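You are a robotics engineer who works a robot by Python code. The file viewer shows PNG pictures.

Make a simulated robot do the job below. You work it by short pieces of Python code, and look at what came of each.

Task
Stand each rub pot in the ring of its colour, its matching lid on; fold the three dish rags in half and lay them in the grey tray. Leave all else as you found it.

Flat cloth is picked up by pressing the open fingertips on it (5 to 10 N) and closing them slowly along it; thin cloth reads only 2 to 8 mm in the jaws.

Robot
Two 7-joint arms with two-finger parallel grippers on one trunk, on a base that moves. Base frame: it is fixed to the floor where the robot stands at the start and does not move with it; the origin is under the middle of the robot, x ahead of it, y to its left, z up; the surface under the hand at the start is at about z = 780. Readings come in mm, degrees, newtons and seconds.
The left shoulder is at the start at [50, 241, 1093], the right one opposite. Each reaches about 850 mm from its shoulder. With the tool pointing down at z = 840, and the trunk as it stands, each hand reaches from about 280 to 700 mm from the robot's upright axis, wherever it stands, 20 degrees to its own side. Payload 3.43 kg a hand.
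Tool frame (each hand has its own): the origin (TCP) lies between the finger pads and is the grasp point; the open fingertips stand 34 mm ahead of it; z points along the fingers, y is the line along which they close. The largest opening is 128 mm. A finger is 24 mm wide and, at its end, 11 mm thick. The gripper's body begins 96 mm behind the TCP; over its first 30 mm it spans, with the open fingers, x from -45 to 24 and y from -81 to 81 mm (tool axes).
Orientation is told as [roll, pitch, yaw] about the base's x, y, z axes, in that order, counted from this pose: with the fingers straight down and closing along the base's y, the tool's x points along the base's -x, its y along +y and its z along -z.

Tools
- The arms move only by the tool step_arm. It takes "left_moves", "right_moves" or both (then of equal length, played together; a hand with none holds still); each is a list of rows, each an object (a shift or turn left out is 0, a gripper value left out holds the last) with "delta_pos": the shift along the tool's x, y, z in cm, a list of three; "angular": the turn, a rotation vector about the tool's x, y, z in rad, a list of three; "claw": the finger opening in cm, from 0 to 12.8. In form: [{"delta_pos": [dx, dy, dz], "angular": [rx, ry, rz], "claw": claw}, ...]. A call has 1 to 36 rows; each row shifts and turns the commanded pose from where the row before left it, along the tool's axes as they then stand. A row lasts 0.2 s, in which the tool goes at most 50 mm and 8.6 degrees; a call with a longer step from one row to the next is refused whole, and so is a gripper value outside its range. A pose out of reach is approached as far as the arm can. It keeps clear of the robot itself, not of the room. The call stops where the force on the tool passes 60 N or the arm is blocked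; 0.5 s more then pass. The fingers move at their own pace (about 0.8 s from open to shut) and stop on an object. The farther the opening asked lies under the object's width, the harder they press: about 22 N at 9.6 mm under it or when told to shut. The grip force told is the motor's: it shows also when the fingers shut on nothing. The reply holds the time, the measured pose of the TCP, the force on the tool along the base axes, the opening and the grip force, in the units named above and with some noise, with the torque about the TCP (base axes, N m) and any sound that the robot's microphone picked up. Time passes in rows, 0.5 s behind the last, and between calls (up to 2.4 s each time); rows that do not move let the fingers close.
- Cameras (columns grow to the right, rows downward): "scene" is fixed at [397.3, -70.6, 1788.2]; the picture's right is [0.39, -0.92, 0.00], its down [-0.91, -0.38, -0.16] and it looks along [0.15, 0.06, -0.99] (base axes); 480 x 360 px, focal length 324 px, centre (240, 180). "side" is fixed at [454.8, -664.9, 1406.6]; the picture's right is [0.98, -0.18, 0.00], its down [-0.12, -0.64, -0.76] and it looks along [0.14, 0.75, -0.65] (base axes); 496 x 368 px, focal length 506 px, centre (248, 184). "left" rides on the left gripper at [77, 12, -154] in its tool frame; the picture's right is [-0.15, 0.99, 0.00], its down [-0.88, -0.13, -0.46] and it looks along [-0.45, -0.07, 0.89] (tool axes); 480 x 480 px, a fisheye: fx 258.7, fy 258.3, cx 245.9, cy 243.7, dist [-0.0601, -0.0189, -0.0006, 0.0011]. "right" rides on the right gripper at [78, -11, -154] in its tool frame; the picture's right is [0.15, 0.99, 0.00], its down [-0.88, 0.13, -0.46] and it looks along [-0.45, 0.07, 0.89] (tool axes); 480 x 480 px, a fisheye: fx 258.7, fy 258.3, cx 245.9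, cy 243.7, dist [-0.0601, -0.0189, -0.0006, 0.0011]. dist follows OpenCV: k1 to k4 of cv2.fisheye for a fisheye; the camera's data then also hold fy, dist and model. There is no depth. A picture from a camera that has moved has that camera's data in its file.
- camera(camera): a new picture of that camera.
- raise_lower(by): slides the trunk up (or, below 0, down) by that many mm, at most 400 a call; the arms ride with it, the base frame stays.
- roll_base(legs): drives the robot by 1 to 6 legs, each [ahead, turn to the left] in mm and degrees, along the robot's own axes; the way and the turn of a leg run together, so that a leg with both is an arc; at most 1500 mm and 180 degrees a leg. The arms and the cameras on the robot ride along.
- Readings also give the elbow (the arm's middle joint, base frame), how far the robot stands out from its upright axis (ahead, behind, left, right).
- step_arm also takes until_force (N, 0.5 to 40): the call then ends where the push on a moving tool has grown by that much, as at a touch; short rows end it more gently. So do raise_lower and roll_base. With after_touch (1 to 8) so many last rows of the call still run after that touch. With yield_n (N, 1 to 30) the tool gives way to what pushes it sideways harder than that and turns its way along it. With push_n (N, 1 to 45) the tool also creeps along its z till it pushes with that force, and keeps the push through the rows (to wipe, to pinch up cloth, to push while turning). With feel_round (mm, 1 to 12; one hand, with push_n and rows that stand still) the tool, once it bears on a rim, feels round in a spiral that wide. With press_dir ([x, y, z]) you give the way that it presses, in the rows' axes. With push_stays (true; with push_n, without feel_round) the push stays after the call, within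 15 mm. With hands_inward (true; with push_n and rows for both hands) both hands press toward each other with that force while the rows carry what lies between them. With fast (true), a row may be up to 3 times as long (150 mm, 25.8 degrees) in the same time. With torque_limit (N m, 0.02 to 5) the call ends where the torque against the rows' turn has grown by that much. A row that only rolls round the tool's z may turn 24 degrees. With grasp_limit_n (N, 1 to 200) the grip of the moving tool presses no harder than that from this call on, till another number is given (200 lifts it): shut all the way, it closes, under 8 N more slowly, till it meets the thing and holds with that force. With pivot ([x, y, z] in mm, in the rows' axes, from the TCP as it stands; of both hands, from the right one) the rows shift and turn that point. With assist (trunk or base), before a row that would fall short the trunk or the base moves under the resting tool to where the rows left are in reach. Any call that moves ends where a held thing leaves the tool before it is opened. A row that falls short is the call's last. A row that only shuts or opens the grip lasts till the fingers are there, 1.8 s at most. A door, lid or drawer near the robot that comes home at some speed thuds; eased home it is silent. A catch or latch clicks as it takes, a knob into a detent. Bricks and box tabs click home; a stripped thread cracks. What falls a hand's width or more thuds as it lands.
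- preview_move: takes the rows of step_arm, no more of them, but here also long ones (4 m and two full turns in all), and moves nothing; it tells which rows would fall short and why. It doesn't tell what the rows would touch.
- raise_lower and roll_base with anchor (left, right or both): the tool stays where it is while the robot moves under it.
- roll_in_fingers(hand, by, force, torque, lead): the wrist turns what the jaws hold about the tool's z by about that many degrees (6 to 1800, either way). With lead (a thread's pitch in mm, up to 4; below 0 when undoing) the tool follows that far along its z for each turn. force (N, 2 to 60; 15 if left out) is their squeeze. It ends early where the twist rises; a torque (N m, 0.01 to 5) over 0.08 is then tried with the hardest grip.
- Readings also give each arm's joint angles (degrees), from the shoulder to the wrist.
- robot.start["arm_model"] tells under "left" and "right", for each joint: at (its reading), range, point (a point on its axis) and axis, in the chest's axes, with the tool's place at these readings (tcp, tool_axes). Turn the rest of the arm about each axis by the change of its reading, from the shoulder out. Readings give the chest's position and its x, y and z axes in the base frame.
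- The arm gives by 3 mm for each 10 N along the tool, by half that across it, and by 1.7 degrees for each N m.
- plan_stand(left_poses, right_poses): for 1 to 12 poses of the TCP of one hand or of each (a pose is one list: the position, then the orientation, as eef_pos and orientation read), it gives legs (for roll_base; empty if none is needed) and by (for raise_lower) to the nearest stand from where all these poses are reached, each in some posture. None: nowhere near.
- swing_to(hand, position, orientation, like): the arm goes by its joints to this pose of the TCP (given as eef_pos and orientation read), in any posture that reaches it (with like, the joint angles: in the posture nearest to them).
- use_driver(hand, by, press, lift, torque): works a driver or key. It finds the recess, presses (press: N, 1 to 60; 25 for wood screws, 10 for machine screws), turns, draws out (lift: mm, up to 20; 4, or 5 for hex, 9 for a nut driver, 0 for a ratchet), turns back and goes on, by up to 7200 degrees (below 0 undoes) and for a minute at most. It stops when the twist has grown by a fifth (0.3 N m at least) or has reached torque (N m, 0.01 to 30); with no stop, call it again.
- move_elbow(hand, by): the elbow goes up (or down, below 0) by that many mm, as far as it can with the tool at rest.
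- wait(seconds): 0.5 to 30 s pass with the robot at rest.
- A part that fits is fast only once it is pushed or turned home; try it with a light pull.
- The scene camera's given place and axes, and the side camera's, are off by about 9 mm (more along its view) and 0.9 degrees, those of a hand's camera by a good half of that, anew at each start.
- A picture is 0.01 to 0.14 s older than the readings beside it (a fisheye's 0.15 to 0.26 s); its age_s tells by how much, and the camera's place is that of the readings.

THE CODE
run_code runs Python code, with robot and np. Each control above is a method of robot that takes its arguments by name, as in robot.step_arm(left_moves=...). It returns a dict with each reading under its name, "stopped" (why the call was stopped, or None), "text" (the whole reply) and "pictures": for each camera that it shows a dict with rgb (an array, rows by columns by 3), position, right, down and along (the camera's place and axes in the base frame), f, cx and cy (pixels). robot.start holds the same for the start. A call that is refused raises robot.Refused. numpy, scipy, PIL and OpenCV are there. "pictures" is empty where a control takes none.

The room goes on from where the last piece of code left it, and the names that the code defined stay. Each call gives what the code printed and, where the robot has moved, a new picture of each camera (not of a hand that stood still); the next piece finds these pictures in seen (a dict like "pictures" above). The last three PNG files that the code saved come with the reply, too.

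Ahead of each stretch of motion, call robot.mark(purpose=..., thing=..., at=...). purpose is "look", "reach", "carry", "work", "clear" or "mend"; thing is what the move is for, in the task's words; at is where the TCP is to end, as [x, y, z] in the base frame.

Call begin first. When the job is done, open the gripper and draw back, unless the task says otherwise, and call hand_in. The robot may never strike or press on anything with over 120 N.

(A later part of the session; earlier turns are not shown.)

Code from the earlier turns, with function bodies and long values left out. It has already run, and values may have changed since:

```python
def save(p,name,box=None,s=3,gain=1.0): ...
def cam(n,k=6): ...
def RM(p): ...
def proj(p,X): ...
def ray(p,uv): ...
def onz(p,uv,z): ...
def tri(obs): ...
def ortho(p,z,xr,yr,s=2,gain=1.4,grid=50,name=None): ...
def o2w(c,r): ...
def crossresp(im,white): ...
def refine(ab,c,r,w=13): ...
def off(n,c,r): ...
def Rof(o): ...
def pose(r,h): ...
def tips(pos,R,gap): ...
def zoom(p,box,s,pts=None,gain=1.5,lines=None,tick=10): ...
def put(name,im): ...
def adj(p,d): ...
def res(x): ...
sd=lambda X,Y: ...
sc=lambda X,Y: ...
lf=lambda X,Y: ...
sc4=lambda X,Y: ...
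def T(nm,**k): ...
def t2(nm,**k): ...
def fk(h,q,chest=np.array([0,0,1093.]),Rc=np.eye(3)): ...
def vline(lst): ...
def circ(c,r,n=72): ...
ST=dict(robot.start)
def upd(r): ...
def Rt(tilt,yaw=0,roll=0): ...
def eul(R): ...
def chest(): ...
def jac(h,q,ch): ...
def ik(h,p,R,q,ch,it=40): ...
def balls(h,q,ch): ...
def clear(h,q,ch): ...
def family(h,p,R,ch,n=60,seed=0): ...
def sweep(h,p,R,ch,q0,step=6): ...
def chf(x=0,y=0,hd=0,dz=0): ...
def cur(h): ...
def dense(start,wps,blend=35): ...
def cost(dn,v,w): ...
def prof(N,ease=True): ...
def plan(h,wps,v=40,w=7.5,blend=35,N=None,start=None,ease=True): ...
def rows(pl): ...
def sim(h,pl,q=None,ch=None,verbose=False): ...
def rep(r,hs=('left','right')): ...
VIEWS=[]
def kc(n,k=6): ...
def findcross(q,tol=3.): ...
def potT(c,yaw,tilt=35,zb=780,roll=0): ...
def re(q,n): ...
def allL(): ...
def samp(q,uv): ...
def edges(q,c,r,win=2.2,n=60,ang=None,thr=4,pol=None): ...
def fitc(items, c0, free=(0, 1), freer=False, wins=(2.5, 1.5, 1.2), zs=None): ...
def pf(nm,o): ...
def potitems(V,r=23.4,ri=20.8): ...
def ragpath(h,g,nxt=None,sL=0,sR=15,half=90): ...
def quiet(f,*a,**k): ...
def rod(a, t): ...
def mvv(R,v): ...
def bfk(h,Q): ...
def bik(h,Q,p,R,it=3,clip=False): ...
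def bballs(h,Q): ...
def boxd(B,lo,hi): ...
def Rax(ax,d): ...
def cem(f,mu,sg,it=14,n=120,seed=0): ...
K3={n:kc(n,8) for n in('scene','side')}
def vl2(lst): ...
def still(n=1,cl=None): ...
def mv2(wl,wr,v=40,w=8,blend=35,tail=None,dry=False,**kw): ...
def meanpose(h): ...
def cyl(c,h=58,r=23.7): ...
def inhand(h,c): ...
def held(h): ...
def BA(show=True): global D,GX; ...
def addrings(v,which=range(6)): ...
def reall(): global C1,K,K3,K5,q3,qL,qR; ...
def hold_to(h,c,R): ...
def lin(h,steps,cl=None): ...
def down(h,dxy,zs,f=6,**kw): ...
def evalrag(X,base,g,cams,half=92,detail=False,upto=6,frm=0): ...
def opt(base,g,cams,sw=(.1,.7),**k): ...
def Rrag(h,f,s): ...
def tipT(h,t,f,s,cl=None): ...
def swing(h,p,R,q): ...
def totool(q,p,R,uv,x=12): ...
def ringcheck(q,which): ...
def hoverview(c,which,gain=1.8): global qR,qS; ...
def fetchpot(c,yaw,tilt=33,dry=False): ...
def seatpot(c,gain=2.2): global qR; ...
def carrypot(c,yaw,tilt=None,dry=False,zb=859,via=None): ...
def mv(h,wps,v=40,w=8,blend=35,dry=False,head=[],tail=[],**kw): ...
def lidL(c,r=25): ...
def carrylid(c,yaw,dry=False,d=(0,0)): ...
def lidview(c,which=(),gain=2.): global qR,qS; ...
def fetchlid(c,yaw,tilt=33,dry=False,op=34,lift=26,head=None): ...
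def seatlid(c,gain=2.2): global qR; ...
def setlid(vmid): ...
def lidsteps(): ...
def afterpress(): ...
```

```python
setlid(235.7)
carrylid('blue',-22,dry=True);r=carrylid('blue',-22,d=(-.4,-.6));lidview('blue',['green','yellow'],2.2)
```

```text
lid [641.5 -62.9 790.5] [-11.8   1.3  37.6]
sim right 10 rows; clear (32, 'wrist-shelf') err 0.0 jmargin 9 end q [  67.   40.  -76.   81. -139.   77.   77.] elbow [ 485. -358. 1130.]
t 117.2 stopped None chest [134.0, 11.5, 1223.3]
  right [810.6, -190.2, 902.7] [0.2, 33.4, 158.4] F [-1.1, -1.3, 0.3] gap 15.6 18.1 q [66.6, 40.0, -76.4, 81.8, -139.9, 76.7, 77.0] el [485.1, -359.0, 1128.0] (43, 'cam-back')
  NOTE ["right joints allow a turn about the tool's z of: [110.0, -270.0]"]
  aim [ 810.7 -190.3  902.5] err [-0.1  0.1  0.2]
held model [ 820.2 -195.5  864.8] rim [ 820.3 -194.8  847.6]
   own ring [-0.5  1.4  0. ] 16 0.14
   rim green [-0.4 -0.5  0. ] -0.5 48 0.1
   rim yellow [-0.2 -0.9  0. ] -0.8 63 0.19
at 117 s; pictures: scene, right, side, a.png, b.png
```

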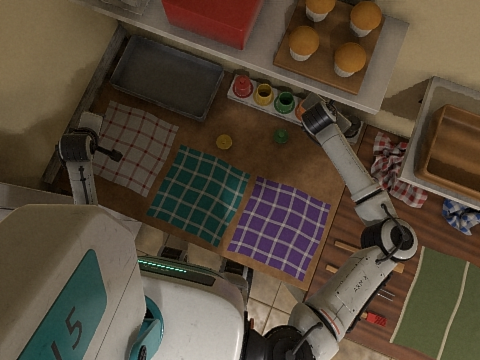

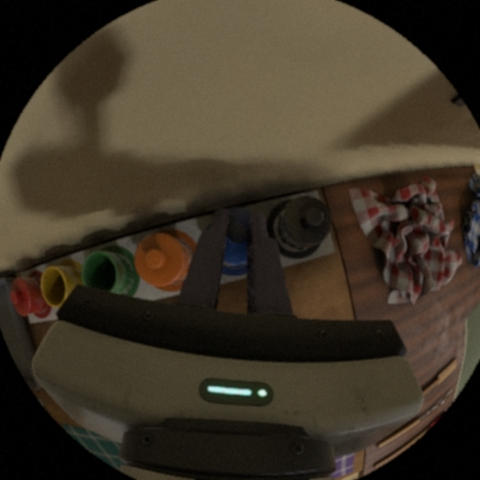

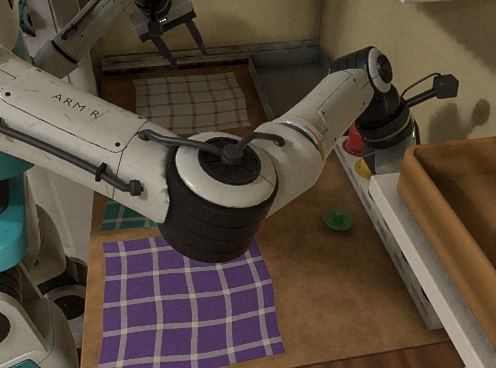

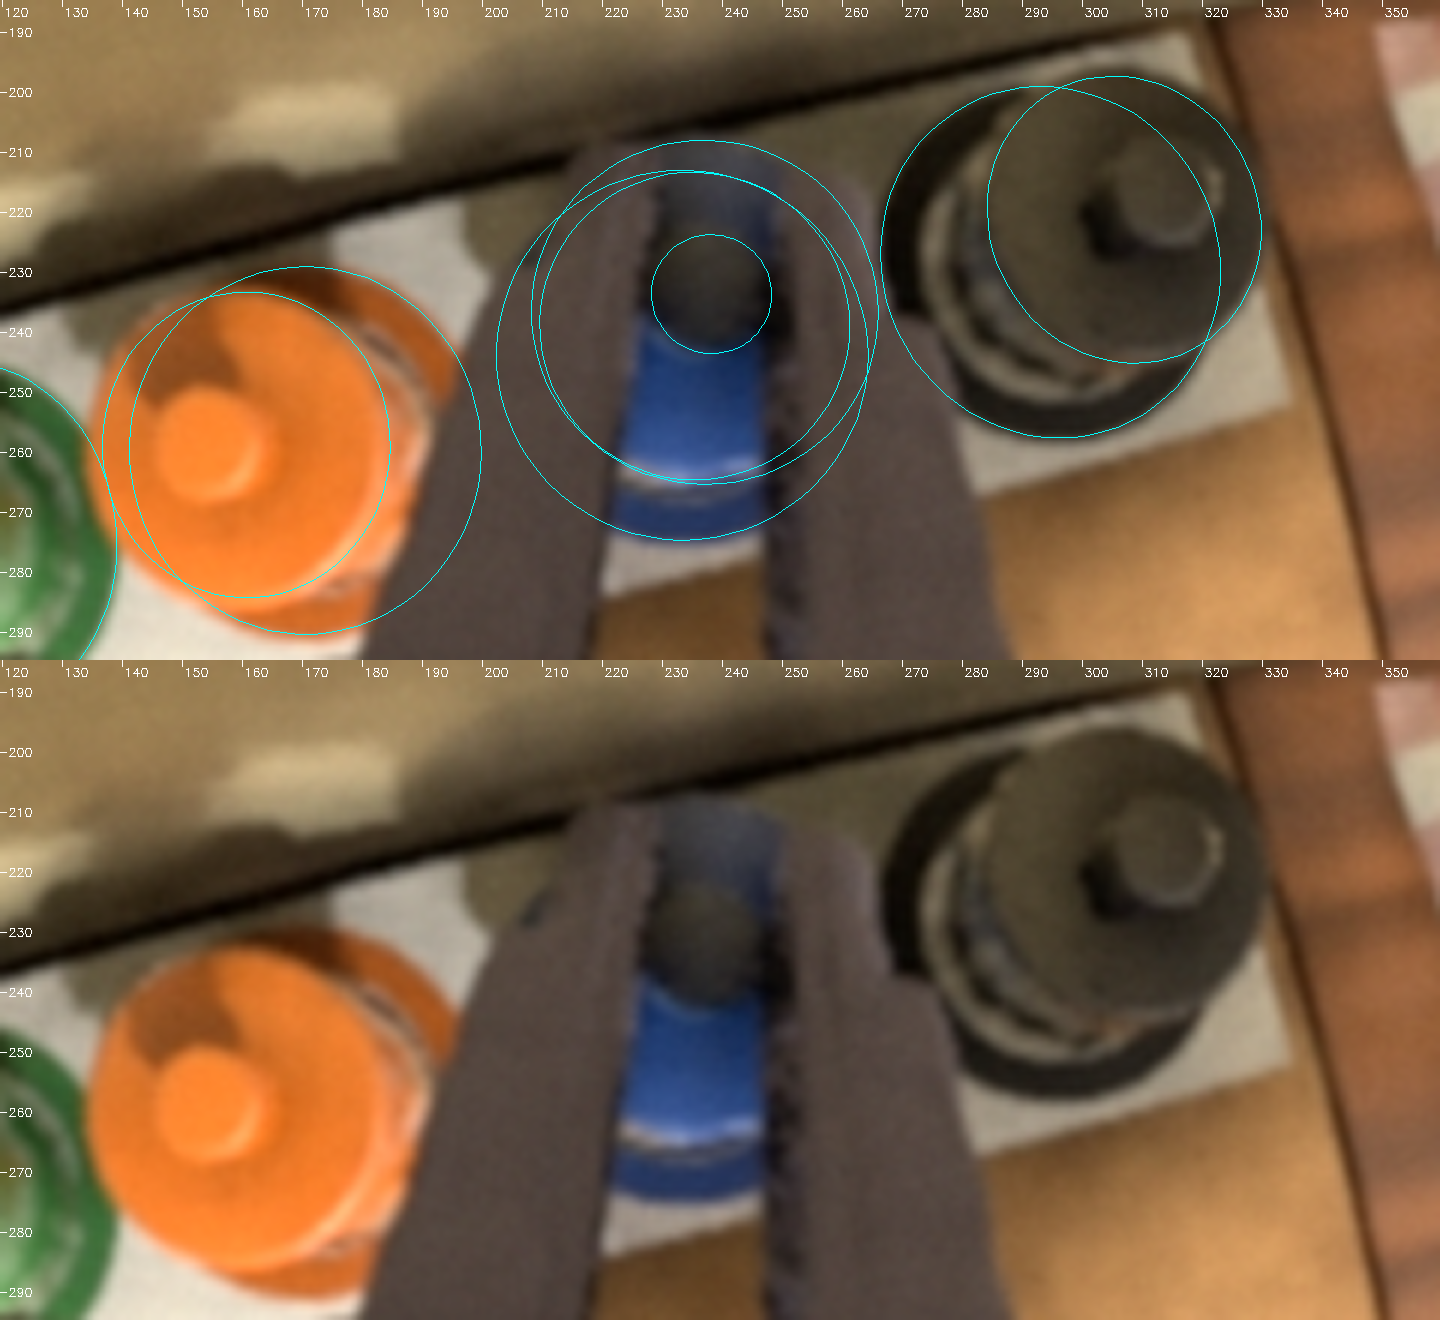

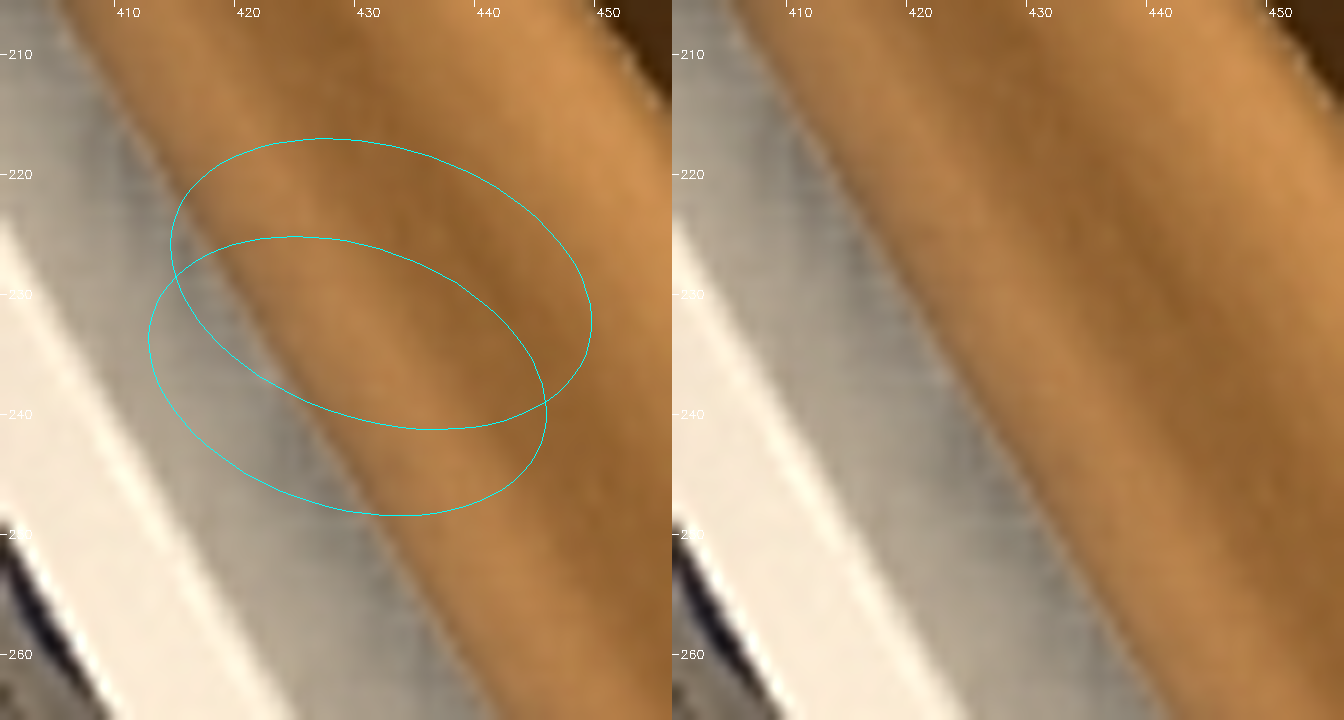

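```python
r=down('right',(-0.7,0.2),lidsteps())
if abs(held('right')[2]-851.4)<1.3:
    fetchlid('green',0,33,dry=True);r=fetchlid('green',0,33,head=afterpress());seatlid('green',2.5)
```

```text
t 120.2 stopped stopped in row 12 (right hand): the force on the tool changed by as much as was asked; the commanded pose now lies on the row's line, as far along as the tool got chest [133.9, 11.5, 1223.2]
  right [810.2, -190.1, 889.3] [0.2, 33.4, 158.4] F [-1.5, -1.3, 0.6] gap 15.6 18.8 q [65.4, 39.6, -76.7, 80.8, -140.8, 75.3, 77.5] el [483.0, -357.0, 1123.0] (43, 'cam-back')
  NOTE ["right joints allow a turn about the tool's z of: [110.0, -270.0]", "stopped in row 12 (right hand): the force on the tool changed by as much as was asked; the commanded pose now lies on the row's line, as far along as the tool got"]
  moved [ -0.4   0.1 -13.4] held [ 819.8 -195.4  851.4]
sim right 8 rows; clear (36, 'wrist-shelf') err 0.0 jmargin 14 end q [  58.   38.  -84.   98. -150.   72.   79.] elbow [ 471. -350. 1088.]
t 123.9 stopped None chest [133.9, 11.4, 1223.4]
  right [710.5, -77.2, 829.5] [-0.4, 32.6, 180.0] F [-0.8, -1.3, 0.3] gap 15.6 18.3 q [57.7, 37.8, -83.5, 97.9, -149.5, 71.2, 79.1] el [470.0, -351.0, 1088.0] (87, 'elbow-shelfR')
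  NOTE ["right joints allow a turn about the tool's z of: [110.0, -290.0]"]
  aim [711.  -77.5 829.4] err [-0.5  0.3  0.1]
   edges [25.1 25.1] dx 0.0
   lid [722.  -78.2 790.5] prior [722.  -77.5 790.5] in hand [-11.3   1.3  39. ]
at 124 s; pictures: scene, right, side, a.png
```

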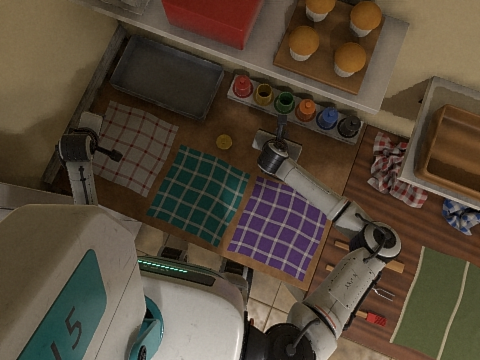

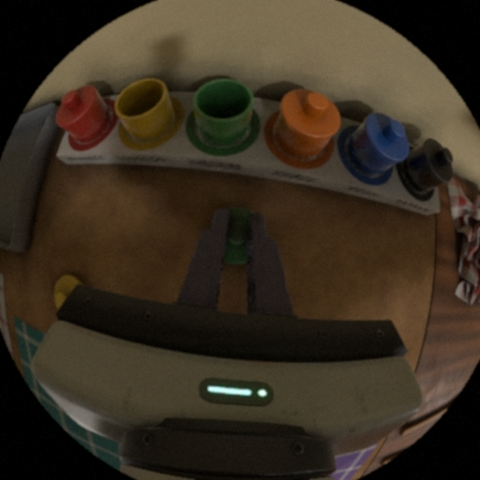

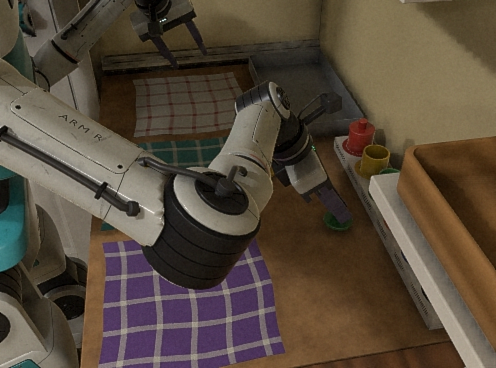

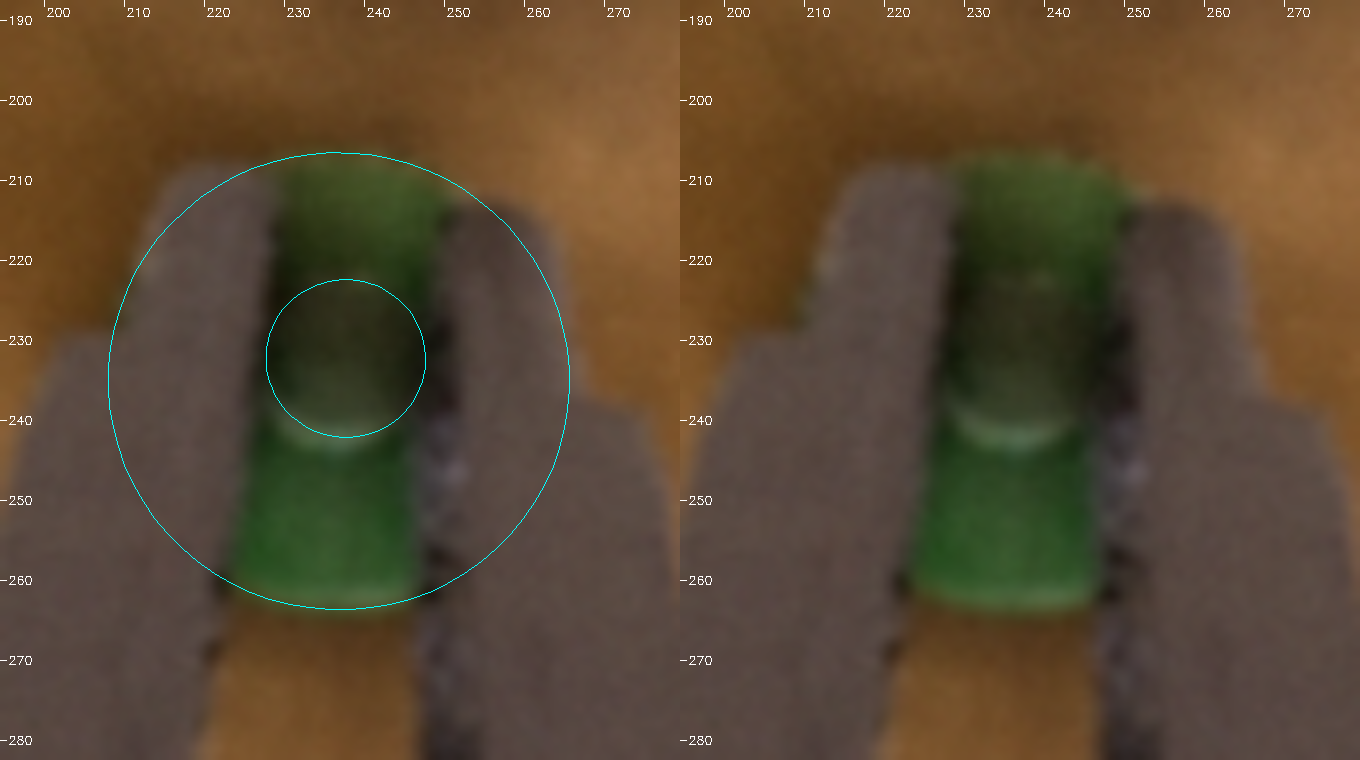

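```python
carrylid('green',3,dry=True);r=carrylid('green',3,d=(-.4,-.6));lidview('green',['yellow'],2.2)
```

```text
sim right 7 rows; clear (32, 'wrist-shelf') err 0.0 jmargin 16 end q [  69.   29.  -79.   78. -136.   69.   62.] elbow [ 508. -300. 1125.]
t 125.8 stopped None chest [134.0, 11.5, 1223.4]
  right [809.3, -50.1, 903.1] [-0.1, 32.8, -177.8] F [-1.2, -1.1, 0.2] gap 15.6 17.8 q [67.9, 28.2, -77.5, 77.9, -137.6, 69.9, 61.4] el [507.0, -299.0, 1121.0] (45, 'wrist-shelf')
  NOTE ["right joints allow a turn about the tool's z of: [130.0, -250.0]"]
  aim [808.7 -50.6 903.5] err [ 0.6  0.5 -0.4]
held model [821.  -50.9 864.1] rim [820.7 -50.5 847.6]
   own ring [-0.9  0.6  0. ] 16 0.15
   rim yellow [-0.4 -0.4  0. ] -0.3 63 0.11
at 126 s; pictures: scene, right, side, a.png, b.png
```

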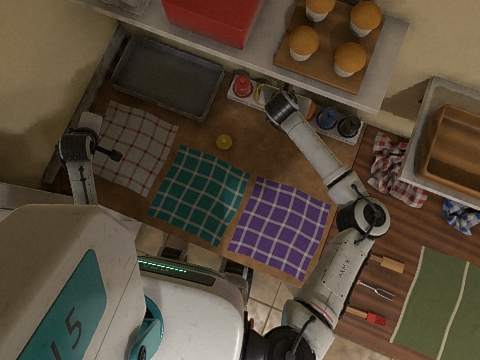

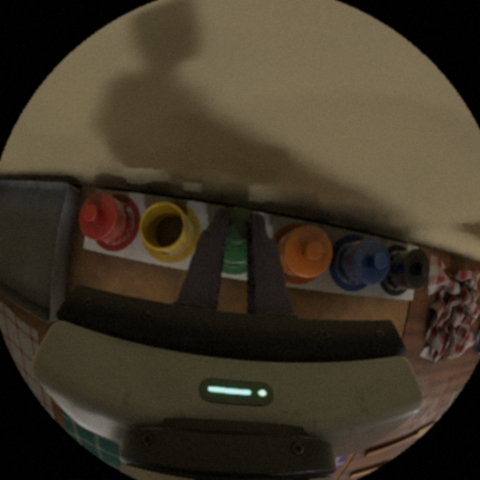

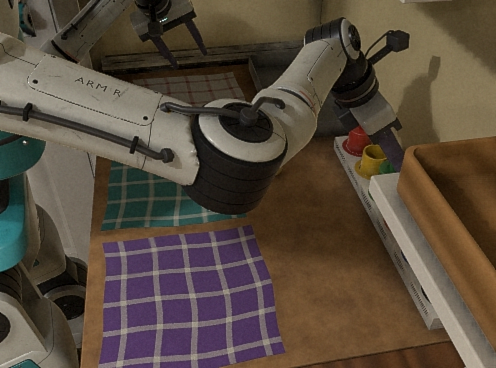

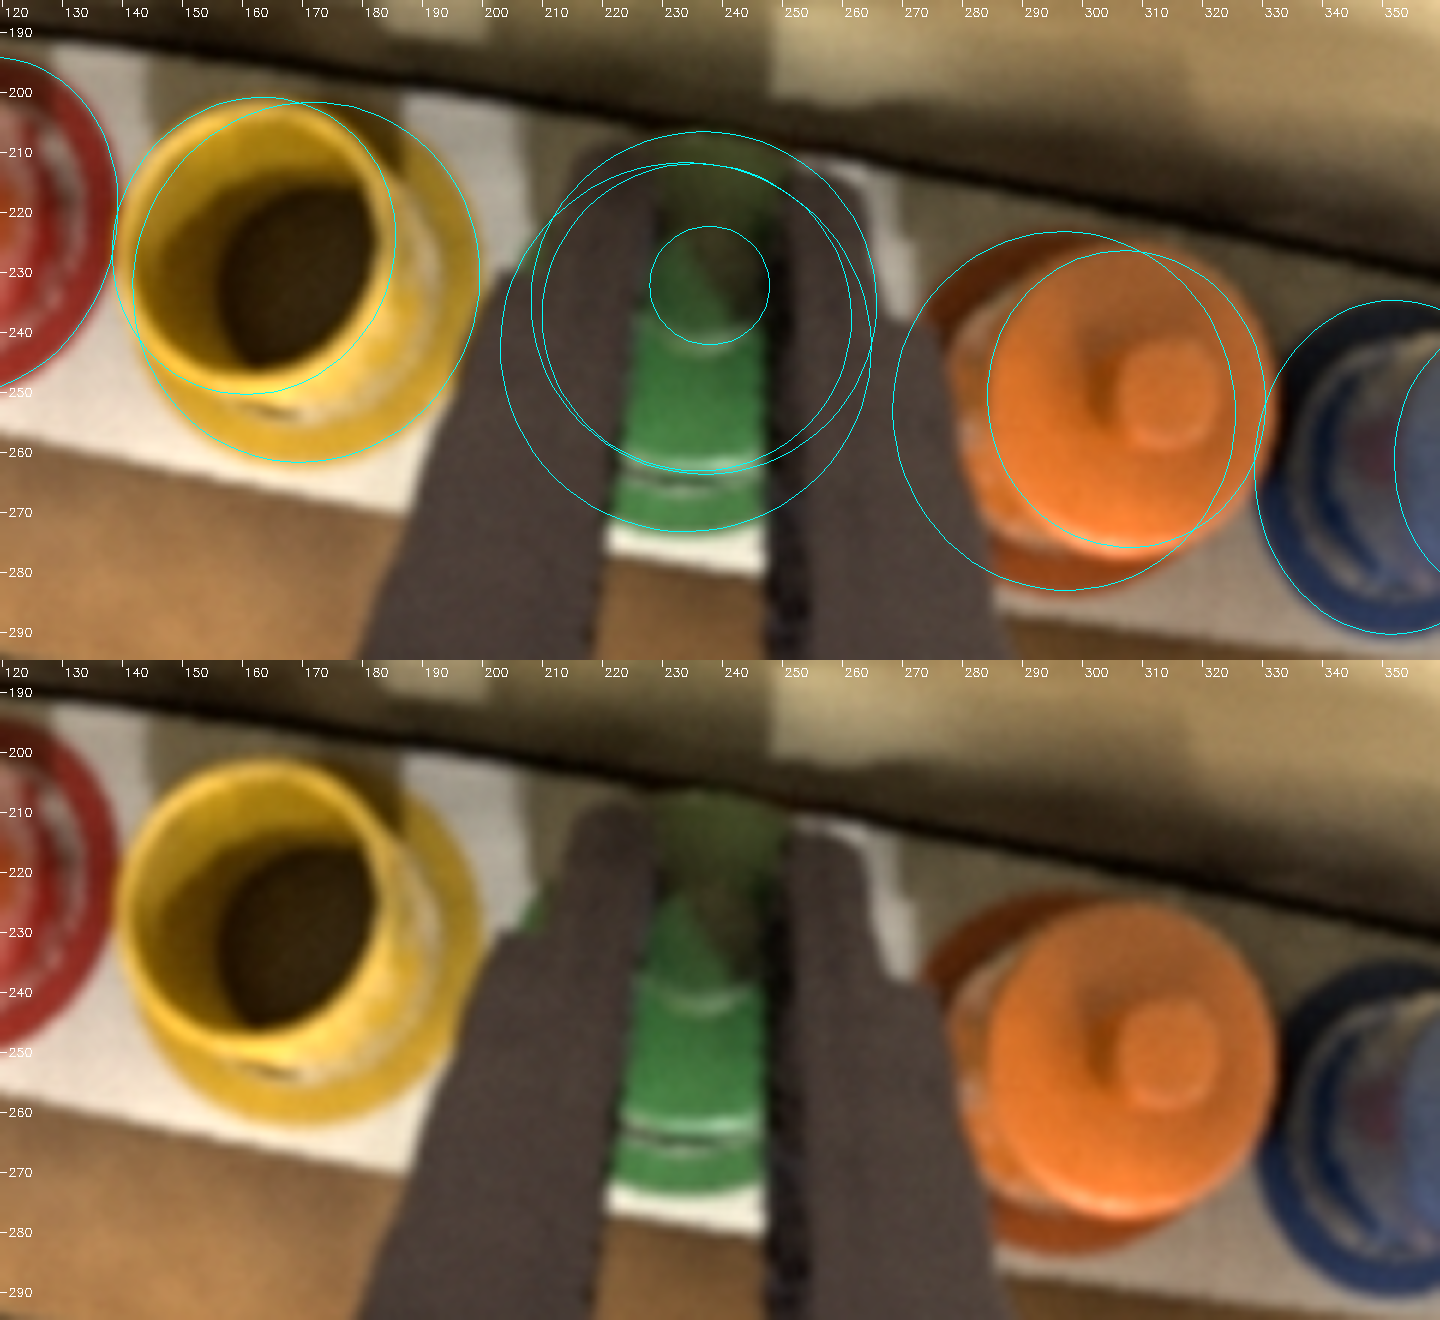

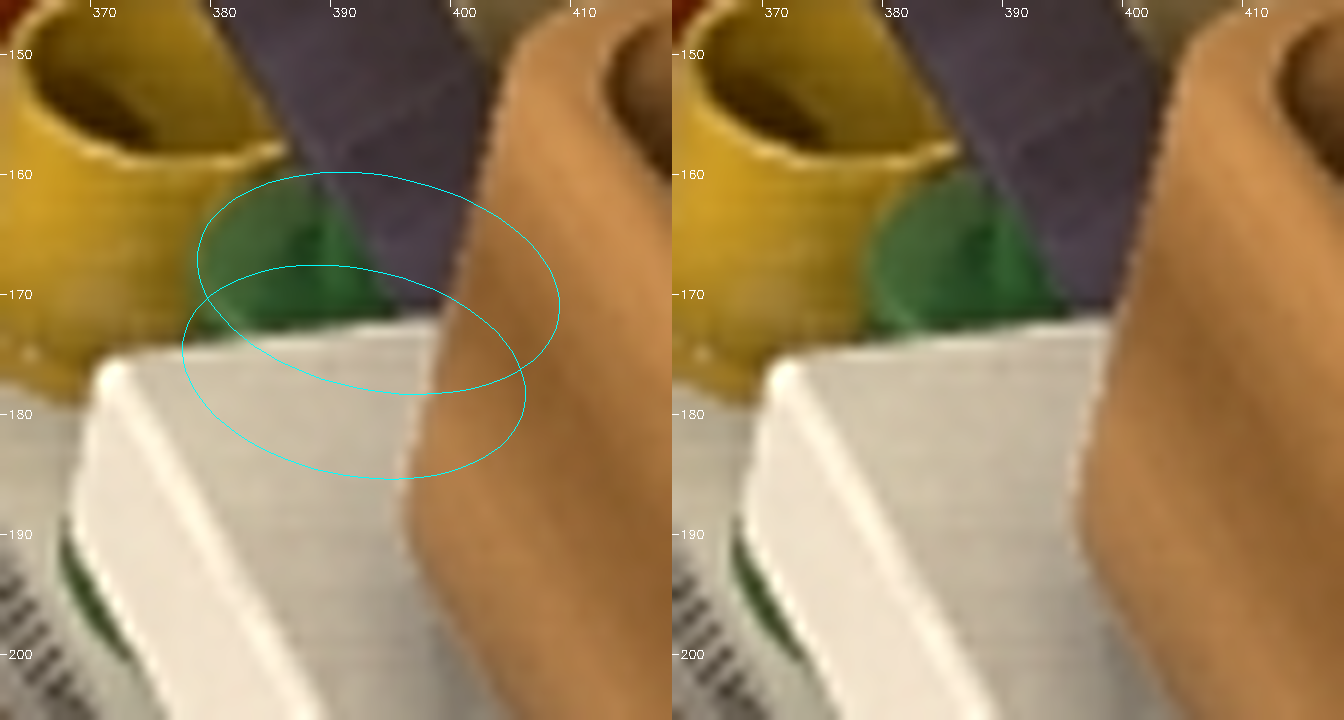

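```python
r=down('right',(-0.7,0.0),lidsteps())
if abs(held('right')[2]-851.4)<1.3:
    fetchlid('yellow',20,33,dry=True);r=fetchlid('yellow',20,33,head=afterpress());seatlid('yellow',2.2)
```

```text
t 128.8 stopped stopped in row 12 (right hand): the force on the tool changed by as much as was asked; the commanded pose now lies on the row's line, as far along as the tool got chest [133.9, 11.5, 1223.4]
  right [808.9, -50.2, 890.4] [-0.4, 33.1, -177.9] F [-1.8, -1.3, 0.2] gap 15.6 18.3 q [66.6, 28.1, -77.9, 77.2, -138.8, 68.3, 62.0] el [504.0, -299.0, 1115.0] (50, 'cam-back')
  NOTE ["right joints allow a turn about the tool's z of: [130.0, -260.0]", "stopped in row 12 (right hand): the force on the tool changed by as much as was asked; the commanded pose now lies on the row's line, as far along as the tool got"]
  moved [ -0.4  -0.1 -12.7] held [820.8 -50.8 851.5]
sim right 10 rows; clear (36, 'wrist-shelf') err 0.0 jmargin 10 end q [  57.   20.  -89.   99. -154.   75.   76.] elbow [ 488. -261. 1063.]
t 132.9 stopped None chest [134.0, 11.5, 1224.1]
  right [624.4, 81.5, 829.8] [0.2, 32.5, -160.0] F [-2.3, -1.1, 0.7] gap 15.6 18.8 q [57.2, 19.9, -88.4, 98.9, -153.5, 75.6, 75.3] el [487.0, -259.0, 1063.0] (97, 'elbow-shelfR')
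  NOTE ["right joints allow a turn about the tool's z of: [110.0, -300.0]"]
  aim [624.9  81.3 829.4] err [-0.5  0.2  0.4]
   edges [24.8 25.6] dx -0.4
   lid [635.2  83.9 790.5] prior [635.2  85.  790.5] in hand [-11.9   1.3  39. ]
at 133 s; pictures: scene, right, side, a.png
```

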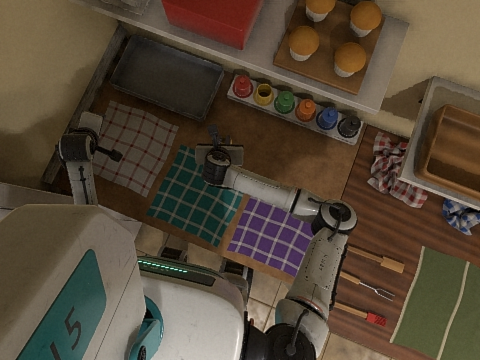

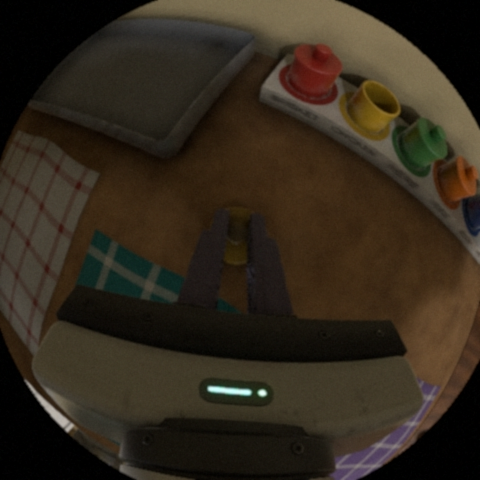

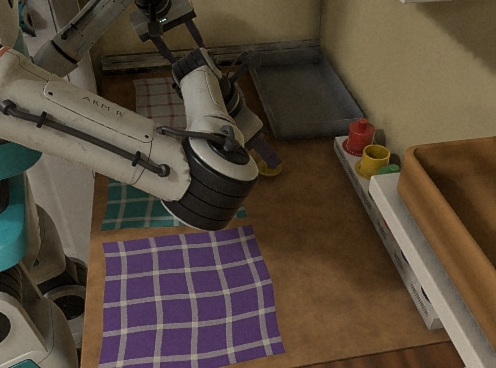

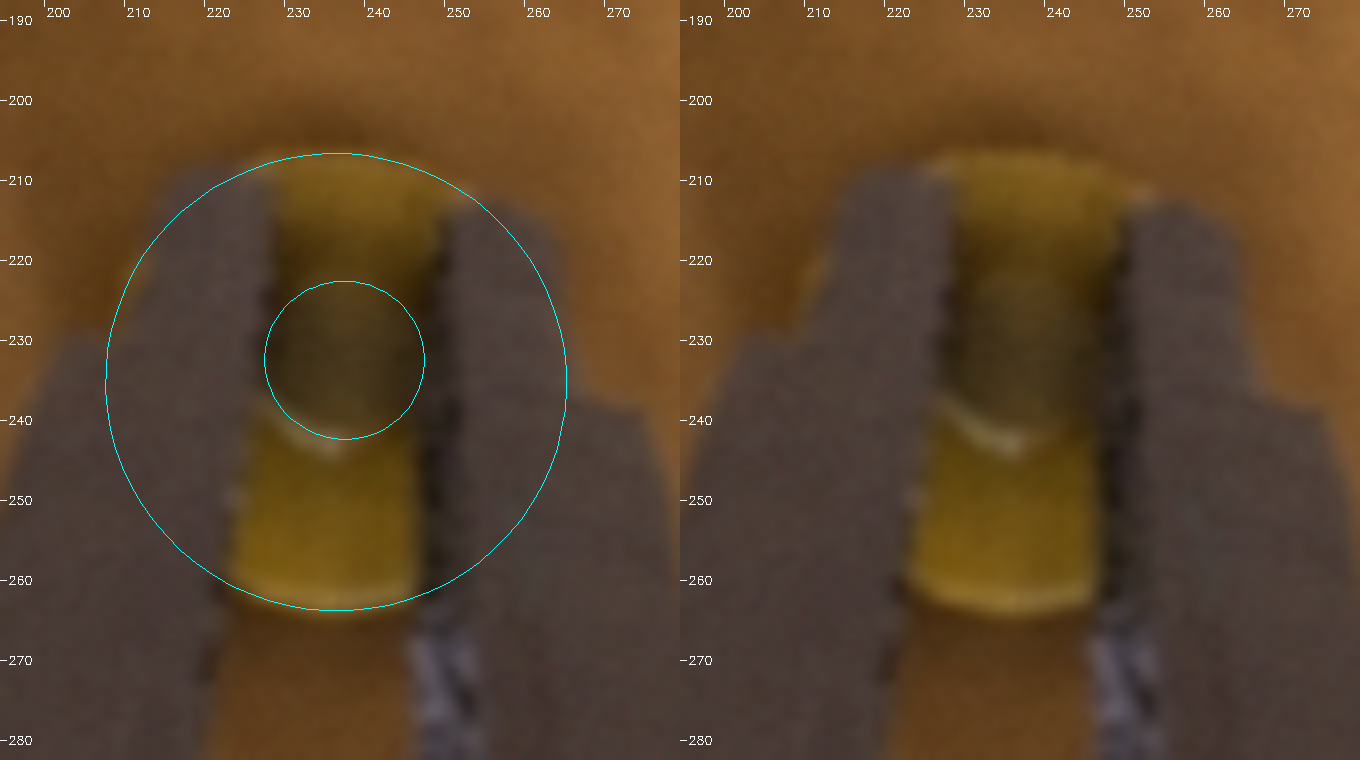

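```python
carrylid('yellow',15,dry=True);r=carrylid('yellow',15,d=(-.4,-.6));lidview('yellow',[],2.2)
```

```text
sim right 9 rows; clear (31, 'wrist-shelf') err 0.0 jmargin 12 end q [  69.   21.  -78.   71. -134.   65.   50.] elbow [ 516. -259. 1123.]
t 135.2 stopped None chest [134.0, 11.5, 1224.2]
  right [808.9, 18.9, 903.2] [-0.1, 32.5, -164.8] F [-1.4, -0.5, -1.2] gap 15.6 18.3 q [68.5, 20.9, -77.1, 71.4, -134.4, 65.1, 49.0] el [514.0, -261.0, 1119.0] (44, 'wrist-shelf')
  NOTE ["right joints allow a turn about the tool's z of: [140.0, -240.0]"]
  aim [808.7  19.6 903.8] err [ 0.2 -0.7 -0.6]
held model [819.8  20.6 863.9] rim [820.   21.7 847.6]
   own ring [-0.8  0.   0. ] 16 0.12
at 135 s; pictures: scene, right, side, a.png, b.png
```

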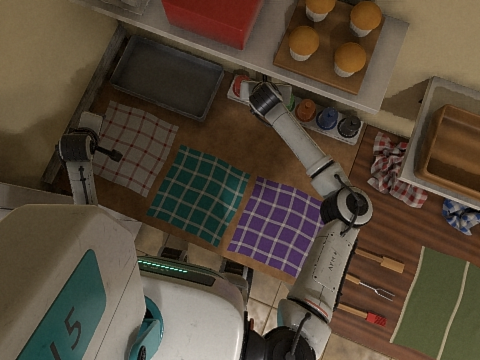

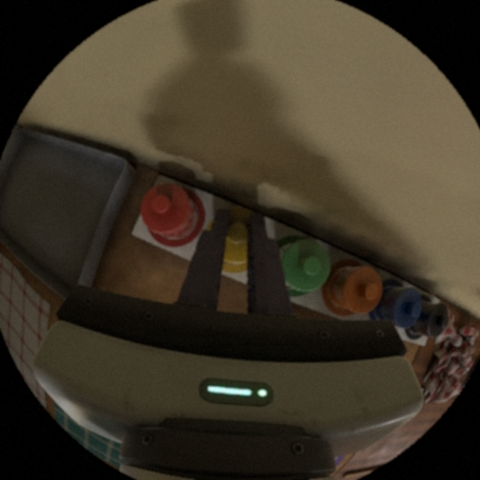

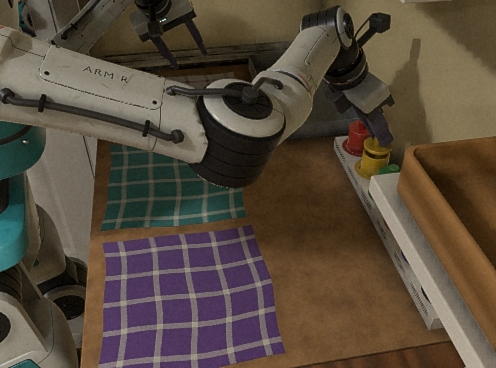

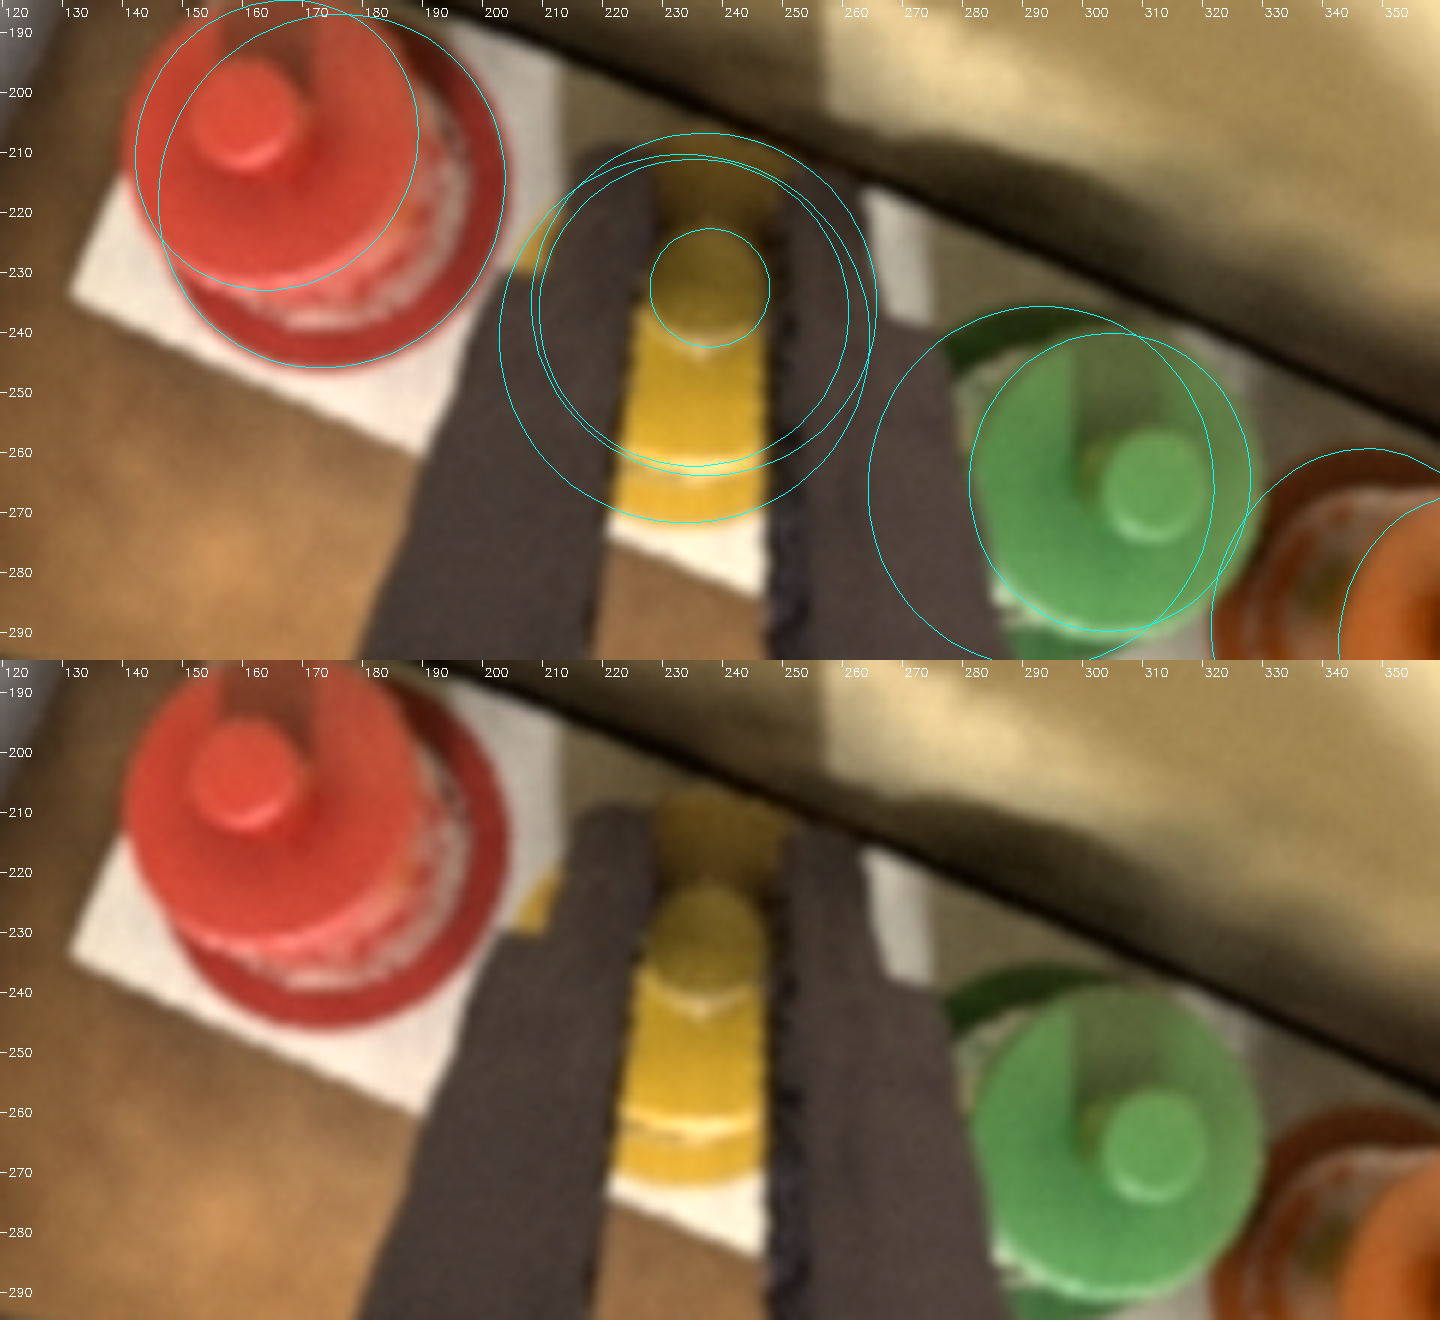

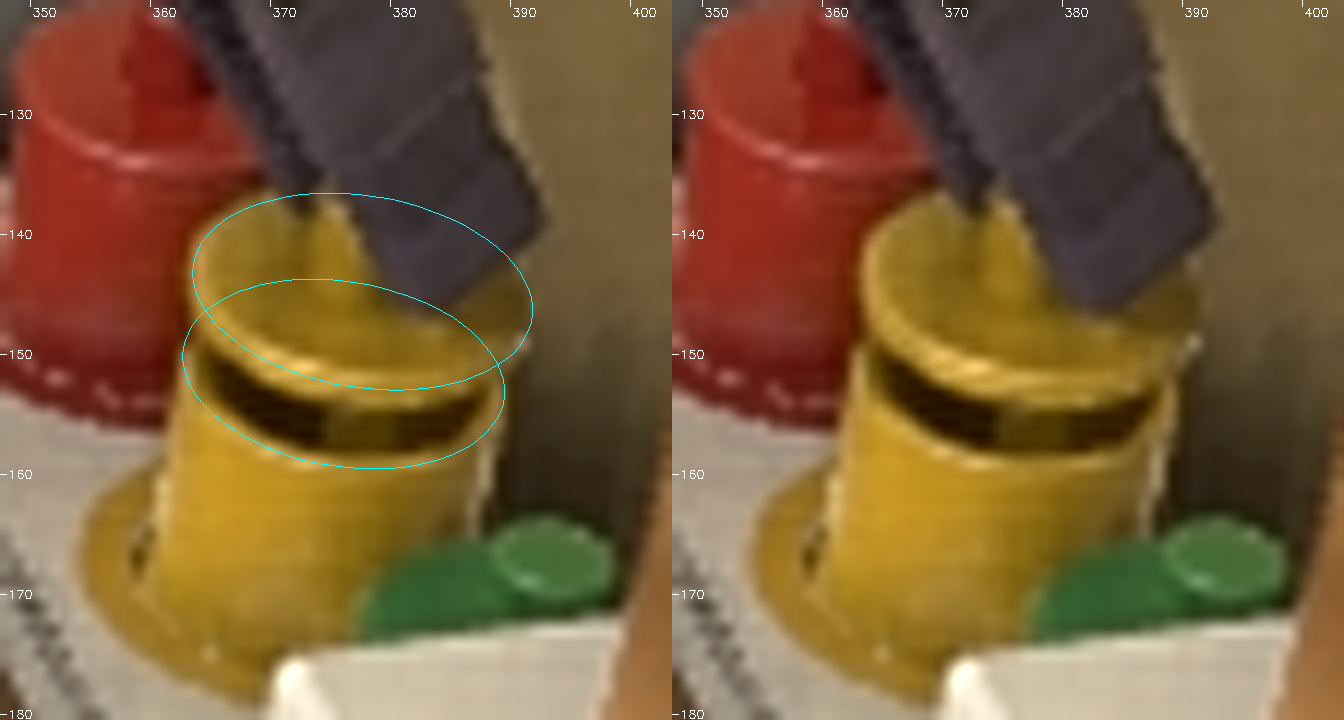

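```python
r=down('right',(-0.2,0.5),lidsteps())
v6=re(VIEWS[6]['p'],'left')
ortho(v6,781,(310,660),(-330,520),1.8,gain=1.6,grid=25,name='a.png')
ortho(K3['scene'],820,(640,880),(140,530),3.6,gain=1.7,grid=25,name='b.png')
qR=kc('right',8);ortho(v6,785,(640,880),(140,530),3.6,gain=1.9,grid=25,name='c.png');
```

```text
t 138.1 stopped stopped in row 12 (right hand): the force on the tool changed by as much as was asked; the commanded pose now lies on the row's line, as far along as the tool got chest [133.8, 11.5, 1224.1]
  right [809.2, 19.6, 890.8] [-0.1, 32.5, -164.8] F [-1.8, -0.6, -0.1] gap 15.6 18.7 q [67.4, 20.4, -77.5, 70.1, -135.2, 63.7, 49.1] el [513.0, -258.0, 1114.0] (50, 'cam-back')
  NOTE ["right joints allow a turn about the tool's z of: [140.0, -240.0]", "stopped in row 12 (right hand): the force on the tool changed by as much as was asked; the commanded pose now lies on the row's line, as far along as the tool got"]
  moved [  0.3   0.7 -12.4] held [820.1  21.3 851.5]
at 138 s; pictures: scene, right, side, a.png, b.png, c.png
```

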